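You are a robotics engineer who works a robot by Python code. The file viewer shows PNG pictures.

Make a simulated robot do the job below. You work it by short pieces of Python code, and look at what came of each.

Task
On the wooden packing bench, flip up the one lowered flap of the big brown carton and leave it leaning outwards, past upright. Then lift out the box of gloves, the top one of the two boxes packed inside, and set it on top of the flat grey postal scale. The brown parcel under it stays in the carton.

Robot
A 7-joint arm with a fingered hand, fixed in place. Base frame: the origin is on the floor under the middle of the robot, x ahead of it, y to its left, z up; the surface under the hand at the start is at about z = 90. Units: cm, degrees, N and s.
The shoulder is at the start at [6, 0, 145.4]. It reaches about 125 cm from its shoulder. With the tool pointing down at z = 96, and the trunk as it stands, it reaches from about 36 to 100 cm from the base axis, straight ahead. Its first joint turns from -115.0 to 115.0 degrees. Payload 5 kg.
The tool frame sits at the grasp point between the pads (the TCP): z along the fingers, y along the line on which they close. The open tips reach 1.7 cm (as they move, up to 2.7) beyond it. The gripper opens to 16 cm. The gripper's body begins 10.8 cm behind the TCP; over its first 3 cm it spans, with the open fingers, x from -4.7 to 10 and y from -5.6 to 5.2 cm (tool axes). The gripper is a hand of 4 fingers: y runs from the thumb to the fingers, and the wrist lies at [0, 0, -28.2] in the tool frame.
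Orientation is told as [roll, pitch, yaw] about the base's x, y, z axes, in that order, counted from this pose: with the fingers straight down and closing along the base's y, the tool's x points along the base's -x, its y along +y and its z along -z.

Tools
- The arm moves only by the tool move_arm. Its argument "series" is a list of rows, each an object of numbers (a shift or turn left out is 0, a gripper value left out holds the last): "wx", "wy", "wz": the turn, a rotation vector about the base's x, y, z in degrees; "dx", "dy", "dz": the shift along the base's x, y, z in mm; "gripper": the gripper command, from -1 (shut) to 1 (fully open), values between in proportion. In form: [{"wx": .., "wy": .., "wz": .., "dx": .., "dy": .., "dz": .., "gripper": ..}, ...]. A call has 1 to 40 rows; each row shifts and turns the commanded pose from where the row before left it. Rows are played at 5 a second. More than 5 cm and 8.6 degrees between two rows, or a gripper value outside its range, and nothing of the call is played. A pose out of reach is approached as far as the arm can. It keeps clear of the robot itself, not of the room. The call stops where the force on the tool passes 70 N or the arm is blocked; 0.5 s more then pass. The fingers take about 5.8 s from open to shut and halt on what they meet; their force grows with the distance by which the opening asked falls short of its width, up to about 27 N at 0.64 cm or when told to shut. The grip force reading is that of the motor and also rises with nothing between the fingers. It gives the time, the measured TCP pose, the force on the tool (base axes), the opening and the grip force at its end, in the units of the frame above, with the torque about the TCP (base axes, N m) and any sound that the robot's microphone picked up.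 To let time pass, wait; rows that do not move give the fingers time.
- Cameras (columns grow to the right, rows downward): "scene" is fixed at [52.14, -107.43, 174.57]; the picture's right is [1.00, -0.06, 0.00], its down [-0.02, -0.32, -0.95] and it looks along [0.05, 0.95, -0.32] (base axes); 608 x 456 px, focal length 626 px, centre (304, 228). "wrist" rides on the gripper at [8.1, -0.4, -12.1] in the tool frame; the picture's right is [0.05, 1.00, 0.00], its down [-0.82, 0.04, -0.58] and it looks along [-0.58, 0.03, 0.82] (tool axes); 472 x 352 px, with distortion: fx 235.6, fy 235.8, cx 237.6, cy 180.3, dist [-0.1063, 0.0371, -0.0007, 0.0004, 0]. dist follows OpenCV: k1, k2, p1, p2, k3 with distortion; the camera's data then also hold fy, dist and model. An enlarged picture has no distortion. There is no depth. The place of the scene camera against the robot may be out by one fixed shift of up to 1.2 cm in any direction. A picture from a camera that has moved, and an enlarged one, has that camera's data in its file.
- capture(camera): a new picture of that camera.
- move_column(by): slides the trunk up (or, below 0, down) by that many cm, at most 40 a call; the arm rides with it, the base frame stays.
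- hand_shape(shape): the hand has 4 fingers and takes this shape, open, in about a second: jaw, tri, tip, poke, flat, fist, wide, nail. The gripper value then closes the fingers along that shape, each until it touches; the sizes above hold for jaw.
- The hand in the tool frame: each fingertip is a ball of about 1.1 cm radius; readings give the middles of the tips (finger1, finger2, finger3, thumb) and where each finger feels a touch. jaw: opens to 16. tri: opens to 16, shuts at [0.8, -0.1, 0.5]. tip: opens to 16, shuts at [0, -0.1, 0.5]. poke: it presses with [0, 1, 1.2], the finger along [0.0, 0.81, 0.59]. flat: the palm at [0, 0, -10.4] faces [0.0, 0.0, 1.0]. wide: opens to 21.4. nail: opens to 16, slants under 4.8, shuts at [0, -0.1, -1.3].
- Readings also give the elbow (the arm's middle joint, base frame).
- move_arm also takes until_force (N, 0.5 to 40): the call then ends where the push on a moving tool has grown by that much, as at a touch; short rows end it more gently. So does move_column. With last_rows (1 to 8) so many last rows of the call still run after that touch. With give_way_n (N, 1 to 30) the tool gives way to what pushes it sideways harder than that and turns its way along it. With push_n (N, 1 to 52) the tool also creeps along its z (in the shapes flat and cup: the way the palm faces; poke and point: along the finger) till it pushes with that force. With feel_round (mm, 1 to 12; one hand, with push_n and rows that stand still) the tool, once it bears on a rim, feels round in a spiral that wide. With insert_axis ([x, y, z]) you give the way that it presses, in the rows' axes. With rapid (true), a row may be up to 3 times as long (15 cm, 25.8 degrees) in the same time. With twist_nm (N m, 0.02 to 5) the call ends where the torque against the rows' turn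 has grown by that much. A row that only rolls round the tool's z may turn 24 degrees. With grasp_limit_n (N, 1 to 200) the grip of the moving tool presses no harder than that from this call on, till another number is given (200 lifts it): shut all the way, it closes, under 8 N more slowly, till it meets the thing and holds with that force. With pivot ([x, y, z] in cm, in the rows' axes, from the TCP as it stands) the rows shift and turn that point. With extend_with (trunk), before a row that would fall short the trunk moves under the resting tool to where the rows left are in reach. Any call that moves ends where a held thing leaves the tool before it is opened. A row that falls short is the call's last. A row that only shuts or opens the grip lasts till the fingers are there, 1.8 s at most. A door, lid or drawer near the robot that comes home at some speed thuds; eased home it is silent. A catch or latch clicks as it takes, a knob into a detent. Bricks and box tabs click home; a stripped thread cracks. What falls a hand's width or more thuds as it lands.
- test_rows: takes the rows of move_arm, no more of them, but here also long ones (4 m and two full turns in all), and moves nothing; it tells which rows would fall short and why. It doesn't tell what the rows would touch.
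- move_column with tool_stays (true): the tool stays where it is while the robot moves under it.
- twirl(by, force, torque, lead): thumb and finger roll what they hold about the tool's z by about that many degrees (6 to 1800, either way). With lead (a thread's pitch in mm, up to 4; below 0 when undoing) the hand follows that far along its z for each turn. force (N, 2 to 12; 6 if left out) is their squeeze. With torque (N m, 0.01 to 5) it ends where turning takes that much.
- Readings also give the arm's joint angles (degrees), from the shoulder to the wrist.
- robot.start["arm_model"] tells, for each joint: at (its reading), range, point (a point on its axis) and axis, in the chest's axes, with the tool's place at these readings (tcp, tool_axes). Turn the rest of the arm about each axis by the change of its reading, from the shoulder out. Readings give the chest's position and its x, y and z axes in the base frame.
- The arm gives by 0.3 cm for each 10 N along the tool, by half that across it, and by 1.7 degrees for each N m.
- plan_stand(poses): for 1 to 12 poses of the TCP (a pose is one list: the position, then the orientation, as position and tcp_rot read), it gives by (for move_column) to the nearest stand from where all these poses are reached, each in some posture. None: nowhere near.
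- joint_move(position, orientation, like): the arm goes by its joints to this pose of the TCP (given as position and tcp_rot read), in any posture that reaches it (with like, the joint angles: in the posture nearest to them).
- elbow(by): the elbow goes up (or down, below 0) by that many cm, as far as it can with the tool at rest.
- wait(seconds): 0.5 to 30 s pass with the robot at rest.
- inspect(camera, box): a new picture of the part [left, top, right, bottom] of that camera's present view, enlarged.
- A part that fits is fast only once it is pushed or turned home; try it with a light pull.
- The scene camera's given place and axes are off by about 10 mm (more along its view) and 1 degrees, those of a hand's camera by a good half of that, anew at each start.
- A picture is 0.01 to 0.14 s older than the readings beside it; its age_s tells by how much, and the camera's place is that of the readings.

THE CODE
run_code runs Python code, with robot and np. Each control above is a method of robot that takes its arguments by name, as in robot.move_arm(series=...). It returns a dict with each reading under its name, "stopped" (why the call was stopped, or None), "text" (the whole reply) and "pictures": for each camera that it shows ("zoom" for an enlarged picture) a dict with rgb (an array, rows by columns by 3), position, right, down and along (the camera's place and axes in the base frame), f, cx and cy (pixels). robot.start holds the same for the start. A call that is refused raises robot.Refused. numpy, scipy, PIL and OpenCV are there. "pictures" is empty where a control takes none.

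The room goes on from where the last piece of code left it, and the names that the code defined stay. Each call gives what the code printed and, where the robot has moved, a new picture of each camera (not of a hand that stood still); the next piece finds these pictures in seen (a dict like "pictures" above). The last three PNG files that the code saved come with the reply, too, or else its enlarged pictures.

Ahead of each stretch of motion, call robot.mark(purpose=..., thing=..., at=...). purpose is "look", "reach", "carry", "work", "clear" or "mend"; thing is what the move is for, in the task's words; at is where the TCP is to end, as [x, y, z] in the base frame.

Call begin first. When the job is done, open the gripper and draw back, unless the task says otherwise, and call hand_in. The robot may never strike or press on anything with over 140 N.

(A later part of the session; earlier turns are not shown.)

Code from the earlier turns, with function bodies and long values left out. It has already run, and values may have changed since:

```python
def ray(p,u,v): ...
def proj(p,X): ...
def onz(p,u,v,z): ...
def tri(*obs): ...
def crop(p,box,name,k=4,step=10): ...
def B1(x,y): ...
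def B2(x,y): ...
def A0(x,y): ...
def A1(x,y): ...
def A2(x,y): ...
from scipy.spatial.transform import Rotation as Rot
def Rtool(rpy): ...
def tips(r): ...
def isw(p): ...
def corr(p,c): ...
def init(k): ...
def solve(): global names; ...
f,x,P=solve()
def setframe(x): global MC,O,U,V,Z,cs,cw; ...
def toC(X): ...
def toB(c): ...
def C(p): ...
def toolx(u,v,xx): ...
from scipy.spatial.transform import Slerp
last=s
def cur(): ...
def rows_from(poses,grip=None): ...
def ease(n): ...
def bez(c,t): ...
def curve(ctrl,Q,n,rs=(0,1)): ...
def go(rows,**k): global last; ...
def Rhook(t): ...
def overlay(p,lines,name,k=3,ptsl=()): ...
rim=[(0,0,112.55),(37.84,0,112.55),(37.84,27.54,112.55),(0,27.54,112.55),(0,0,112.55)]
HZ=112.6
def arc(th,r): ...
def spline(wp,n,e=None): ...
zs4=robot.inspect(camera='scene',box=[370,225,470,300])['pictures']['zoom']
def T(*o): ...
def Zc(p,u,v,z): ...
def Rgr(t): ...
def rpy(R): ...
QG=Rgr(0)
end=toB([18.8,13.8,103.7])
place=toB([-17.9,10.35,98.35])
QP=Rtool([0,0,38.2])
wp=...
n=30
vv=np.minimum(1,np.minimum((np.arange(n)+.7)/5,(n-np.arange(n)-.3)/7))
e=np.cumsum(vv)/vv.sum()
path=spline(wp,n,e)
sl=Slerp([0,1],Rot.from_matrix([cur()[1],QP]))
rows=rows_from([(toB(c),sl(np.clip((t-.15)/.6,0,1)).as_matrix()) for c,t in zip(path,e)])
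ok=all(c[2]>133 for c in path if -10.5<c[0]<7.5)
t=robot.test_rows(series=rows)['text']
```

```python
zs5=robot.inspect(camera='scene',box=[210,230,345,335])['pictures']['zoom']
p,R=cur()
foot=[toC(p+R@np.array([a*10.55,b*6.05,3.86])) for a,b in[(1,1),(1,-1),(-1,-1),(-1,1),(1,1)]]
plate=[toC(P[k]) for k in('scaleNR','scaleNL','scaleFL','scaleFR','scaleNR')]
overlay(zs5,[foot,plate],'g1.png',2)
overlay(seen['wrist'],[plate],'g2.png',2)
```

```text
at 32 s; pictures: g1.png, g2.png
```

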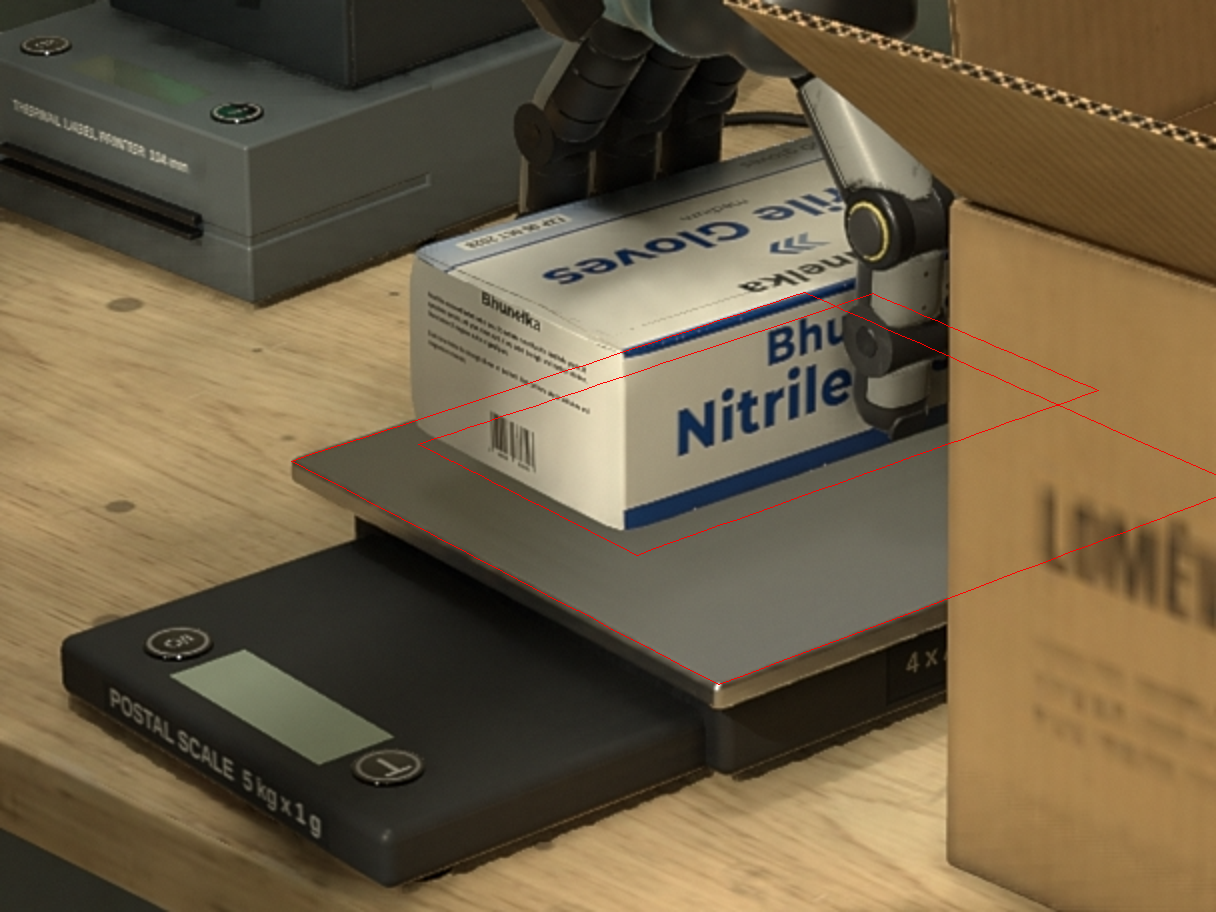

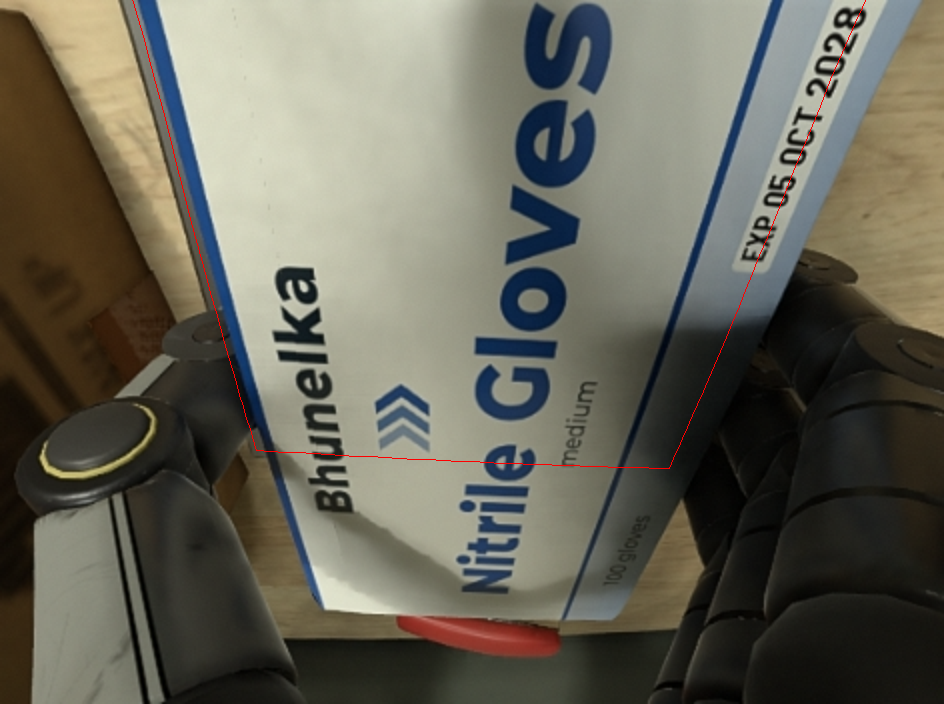

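```python
go([dict(dz=-5)]*3+[dict(dz=-2.5)]*9,until_force=4);
```

```text
t: 34.4
position: [57.21, 69.52, 97.98]
tcp_rot: [-0.2, 0.2, 38.5]
ft_force: [-0.2, 0.0, -3.8]
moment: [0.03, -0.14, -0.01]
gripper_width: 11.87
grasp_force: 17.8
shape: jaw
fingertips: [[3.03, 6.98, 0.69], [-0.01, 6.96, 0.69], [-2.95, 6.97, 0.68], [0.0, -6.79, 0.5]]
touch: [[3.01, 6.24, 0.74], [0.02, 6.15, 0.69], [-3.1, 6.21, 0.67], [-0.09, -5.79, 0.47]]
joint angles: [-49.1, 75.5, 9.9, 57.3, -13.0, 48.4, -68.1]
elbow: [37.63, 37.79, 153.91]
joints allow a turn about the tool's z of: [270.0, -120.0]
trunk travel left (down, up): [-81.0, 18.0]
chest position: [0.05, 0.16, 145.42]
chest axes: [[1.0, 0.0, -0.0002], [0.0, 1.0, -0.0005], [0.0002, 0.0005, 1.0]]
stopped in row 10: the force on the tool changed by as much as was asked; the commanded pose now lies on the row's line, as far along as the tool got
TCP C [-17.96  10.36  97.98] tips C [[-25.24   8.13  97.28]
 [-24.87  11.15  97.27]
 [-24.55  14.07  97.27]
 [-11.21   9.59  97.5 ]]
at 34 s; pictures: scene, wrist
```

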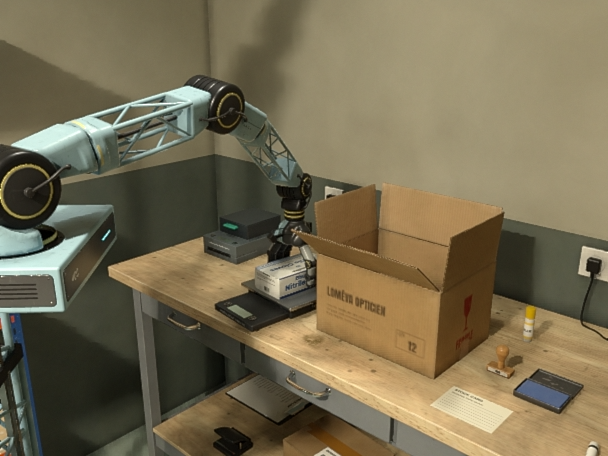

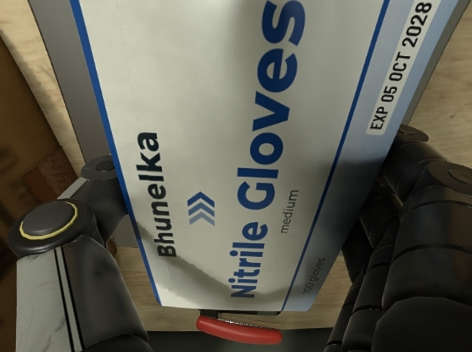

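```python
go([dict(dz=-1.5),dict(),dict()])
fz=last.get('mean force',last['ft_force'])[2]
if fz>-2.5:
    robot.mark(purpose='clear',thing='box of gloves',at=[float(a) for a in toB([-19,6,124])])
    go([dict(gripper=1)])
```

```text
t: 35.1
position: [57.22, 69.5, 97.96]
tcp_rot: [-0.3, 0.2, 38.5]
ft_force: [0.3, 0.7, -0.5]
mean force: [0.18, 0.41, -0.49]
moment: [-0.01, -0.13, -0.04]
gripper_width: 11.87
grasp_force: 17.8
shape: jaw
fingertips: [[3.03, 6.98, 0.69], [-0.01, 6.96, 0.69], [-2.95, 6.97, 0.68], [0.0, -6.79, 0.5]]
touch: [[3.02, 6.18, 0.74], [0.02, 6.19, 0.67], [-2.97, 6.15, 0.7], [0.0, -5.82, 0.5]]
joint angles: [-49.1, 75.5, 9.8, 57.3, -13.1, 48.3, -68.1]
elbow: [37.63, 37.79, 153.91]
joints allow a turn about the tool's z of: [270.0, -120.0]
trunk travel left (down, up): [-81.0, 18.0]
chest position: [0.02, 0.19, 145.53]
chest axes: [[1.0, 0.0001, -0.0001], [-0.0001, 1.0, -0.0004], [0.0001, 0.0004, 1.0]]
TCP C [-17.94  10.35  97.96] tips C [[-25.21   8.12  97.24]
 [-24.85  11.14  97.23]
 [-24.53  14.06  97.23]
 [-11.19   9.58  97.5 ]]
t: 37.3
position: [57.14, 69.47, 98.05]
tcp_rot: [-0.3, 0.3, 38.5]
ft_force: [0.1, 0.2, -0.1]
mean force: [-0.06, 0.46, -0.56]
moment: [0.04, -0.01, 0.02]
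gripper_width: 15.93
grasp_force: 0.1
shape: jaw
fingertips: [[3.0, 9.08, 0.63], [0.04, 9.09, 0.6], [-2.99, 9.19, 0.62], [0.03, -9.24, 0.32]]
joint angles: [-49.1, 75.6, 9.8, 57.2, -13.1, 48.4, -68.1]
elbow: [37.63, 37.79, 153.91]
joints allow a turn about the tool's z of: [270.0, -120.0]
trunk travel left (down, up): [-81.0, 18.0]
chest position: [0.02, 0.18, 145.52]
chest axes: [[1.0, 0.0, -0.0001], [0.0, 1.0, -0.0004], [0.0001, 0.0004, 1.0]]
TCP C [-17.98  10.27  98.05] tips C [[-27.33   8.31  97.39]
 [-27.01  11.25  97.4 ]
 [-26.77  14.27  97.37]
 [ -8.8    9.2   97.78]]
at 37 s; pictures: scene, wrist
```

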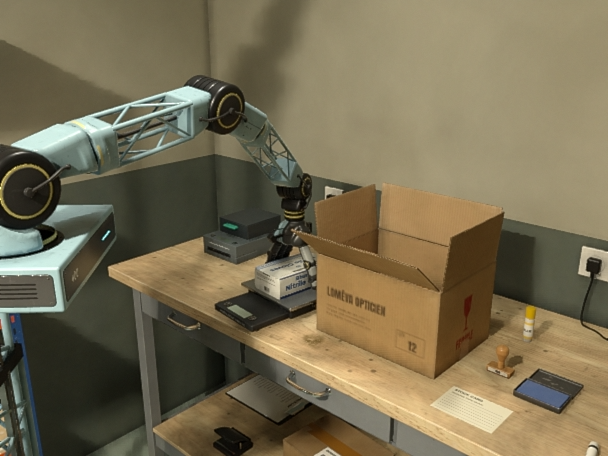

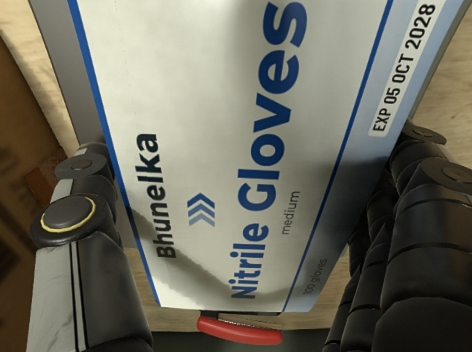

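```python
go(rows_from(curve([toB([-18,10.3,114]),toB([-19,6,124])],cur()[1],12)));
zf=robot.inspect(camera='scene',box=[200,160,530,400])['pictures']['zoom']
overlay(zf,[rim,plate],'h1.png',2)
wf=robot.capture(camera='wrist')['pictures']['wrist'];overlay(wf,[],'h2.png',2)
```

```text
t: 40.1
position: [53.2, 66.92, 123.69]
tcp_rot: [-0.2, -0.1, 38.5]
ft_force: [0.3, 0.4, 0.7]
moment: [0.02, 0.0, 0.01]
gripper_width: 15.92
grasp_force: 0.1
shape: jaw
fingertips: [[3.0, 9.08, 0.63], [0.04, 9.09, 0.6], [-2.99, 9.19, 0.62], [0.03, -9.24, 0.32]]
joint angles: [-47.6, 51.0, 12.8, 73.5, -12.1, 56.8, -66.1]
elbow: [33.3, 31.07, 173.77]
joints allow a turn about the tool's z of: [280.0, -130.0]
trunk travel left (down, up): [-81.0, 18.0]
chest position: [0.01, 0.19, 145.52]
chest axes: [[1.0, 0.0, 0.0], [0.0, 1.0, -0.0005], [0.0, 0.0005, 1.0]]
TCP C [-18.95   5.68 123.69] tips C [[-28.31   3.72 123.02]
 [-27.99   6.67 123.06]
 [-27.75   9.69 123.04]
 [ -9.78   4.61 123.4 ]]
at 40 s; pictures: scene, wrist, h1.png, h2.png
```

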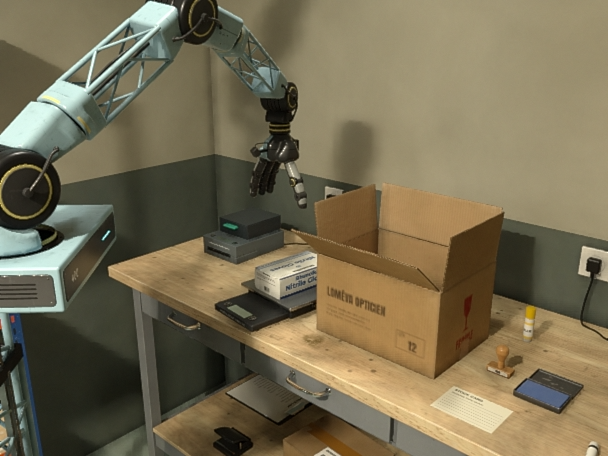

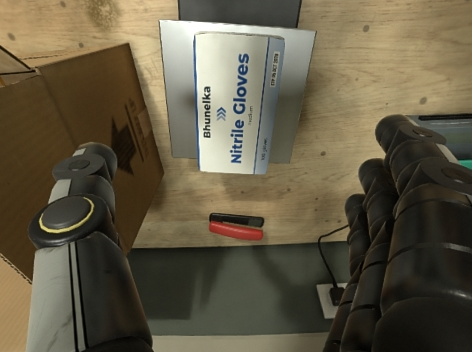

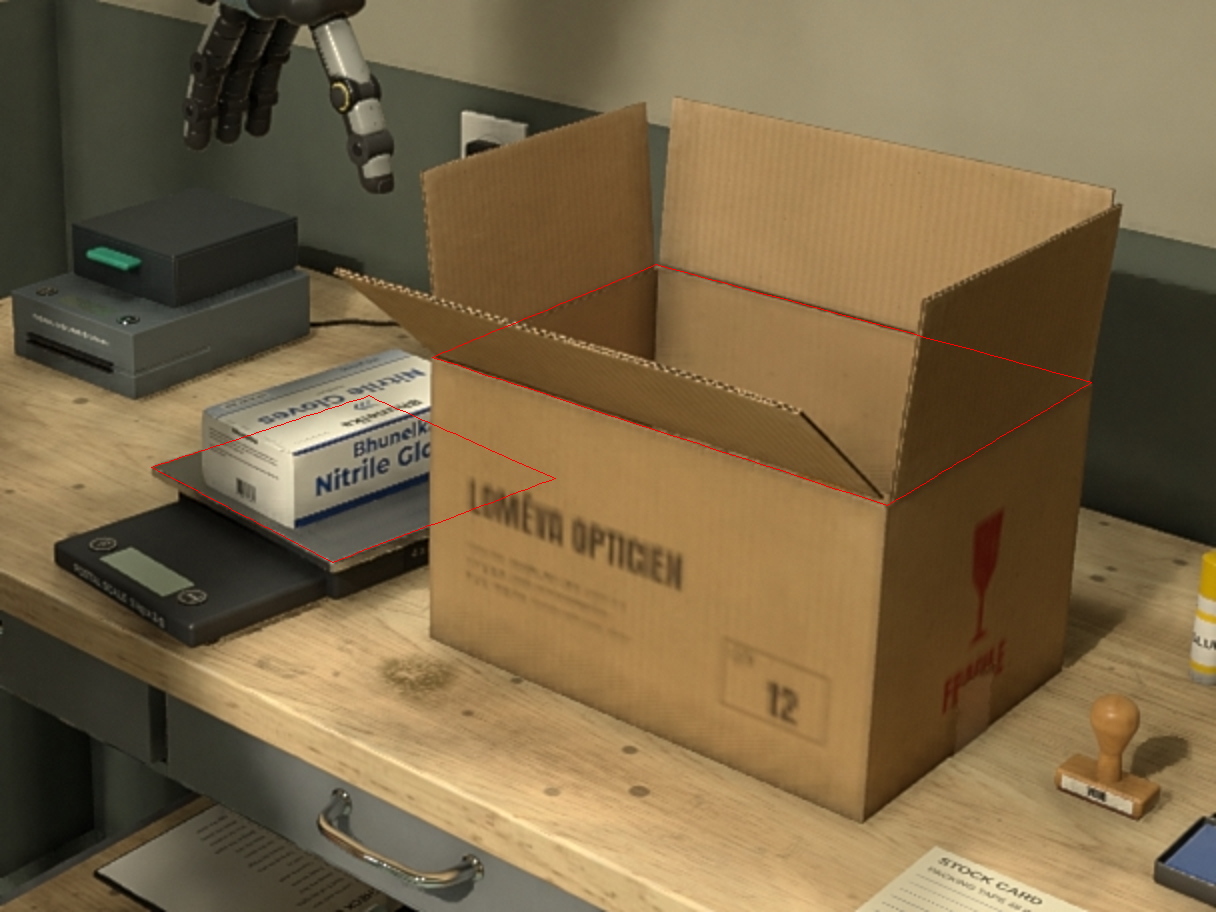

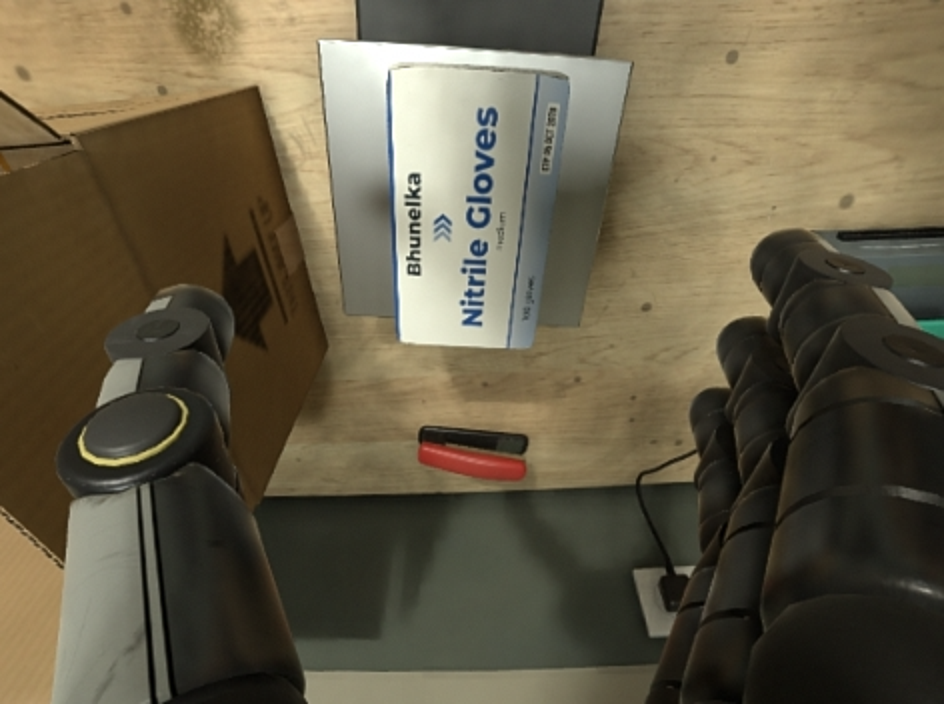

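```python
def onu(p,u,v,uu):
    o,d=ray(C(p),u,v);o=toC(o);d=d@MC;return o+d*(uu-o[0])/d[0]
for a in (onu(zf,335/2,271/2,.4),onu(zf,800/2,410/2,37.44),onu(zs4,575/2,519/2,37.44)):print(a,np.degrees(np.arctan2(a[2]-HZ,a[1])))
print('box',np.mean([Zc(wf,a/2,b/2,101.1) for a,b in[(388,68),(570,77),(532,349),(399,343)]],0))
print('plate',np.mean([Zc(wf,a/2,b/2,94.3) for a,b in[(318,40),(633,61),(580,327),(345,315)]],0))
```

```text
[  0.4  -10.52 122.03] 138.12924495209012
[ 37.44 -10.33 122.11] 137.35848683752914
[ 37.44 -10.25 122.05] 137.34375794999133
box [-18.12  10.27 101.1 ]
plate [-17.78  10.38  94.3 ]
at 40 s; pictures: none, as the robot has not moved
```

Request:
hand_in()

```text
Handed in.
```

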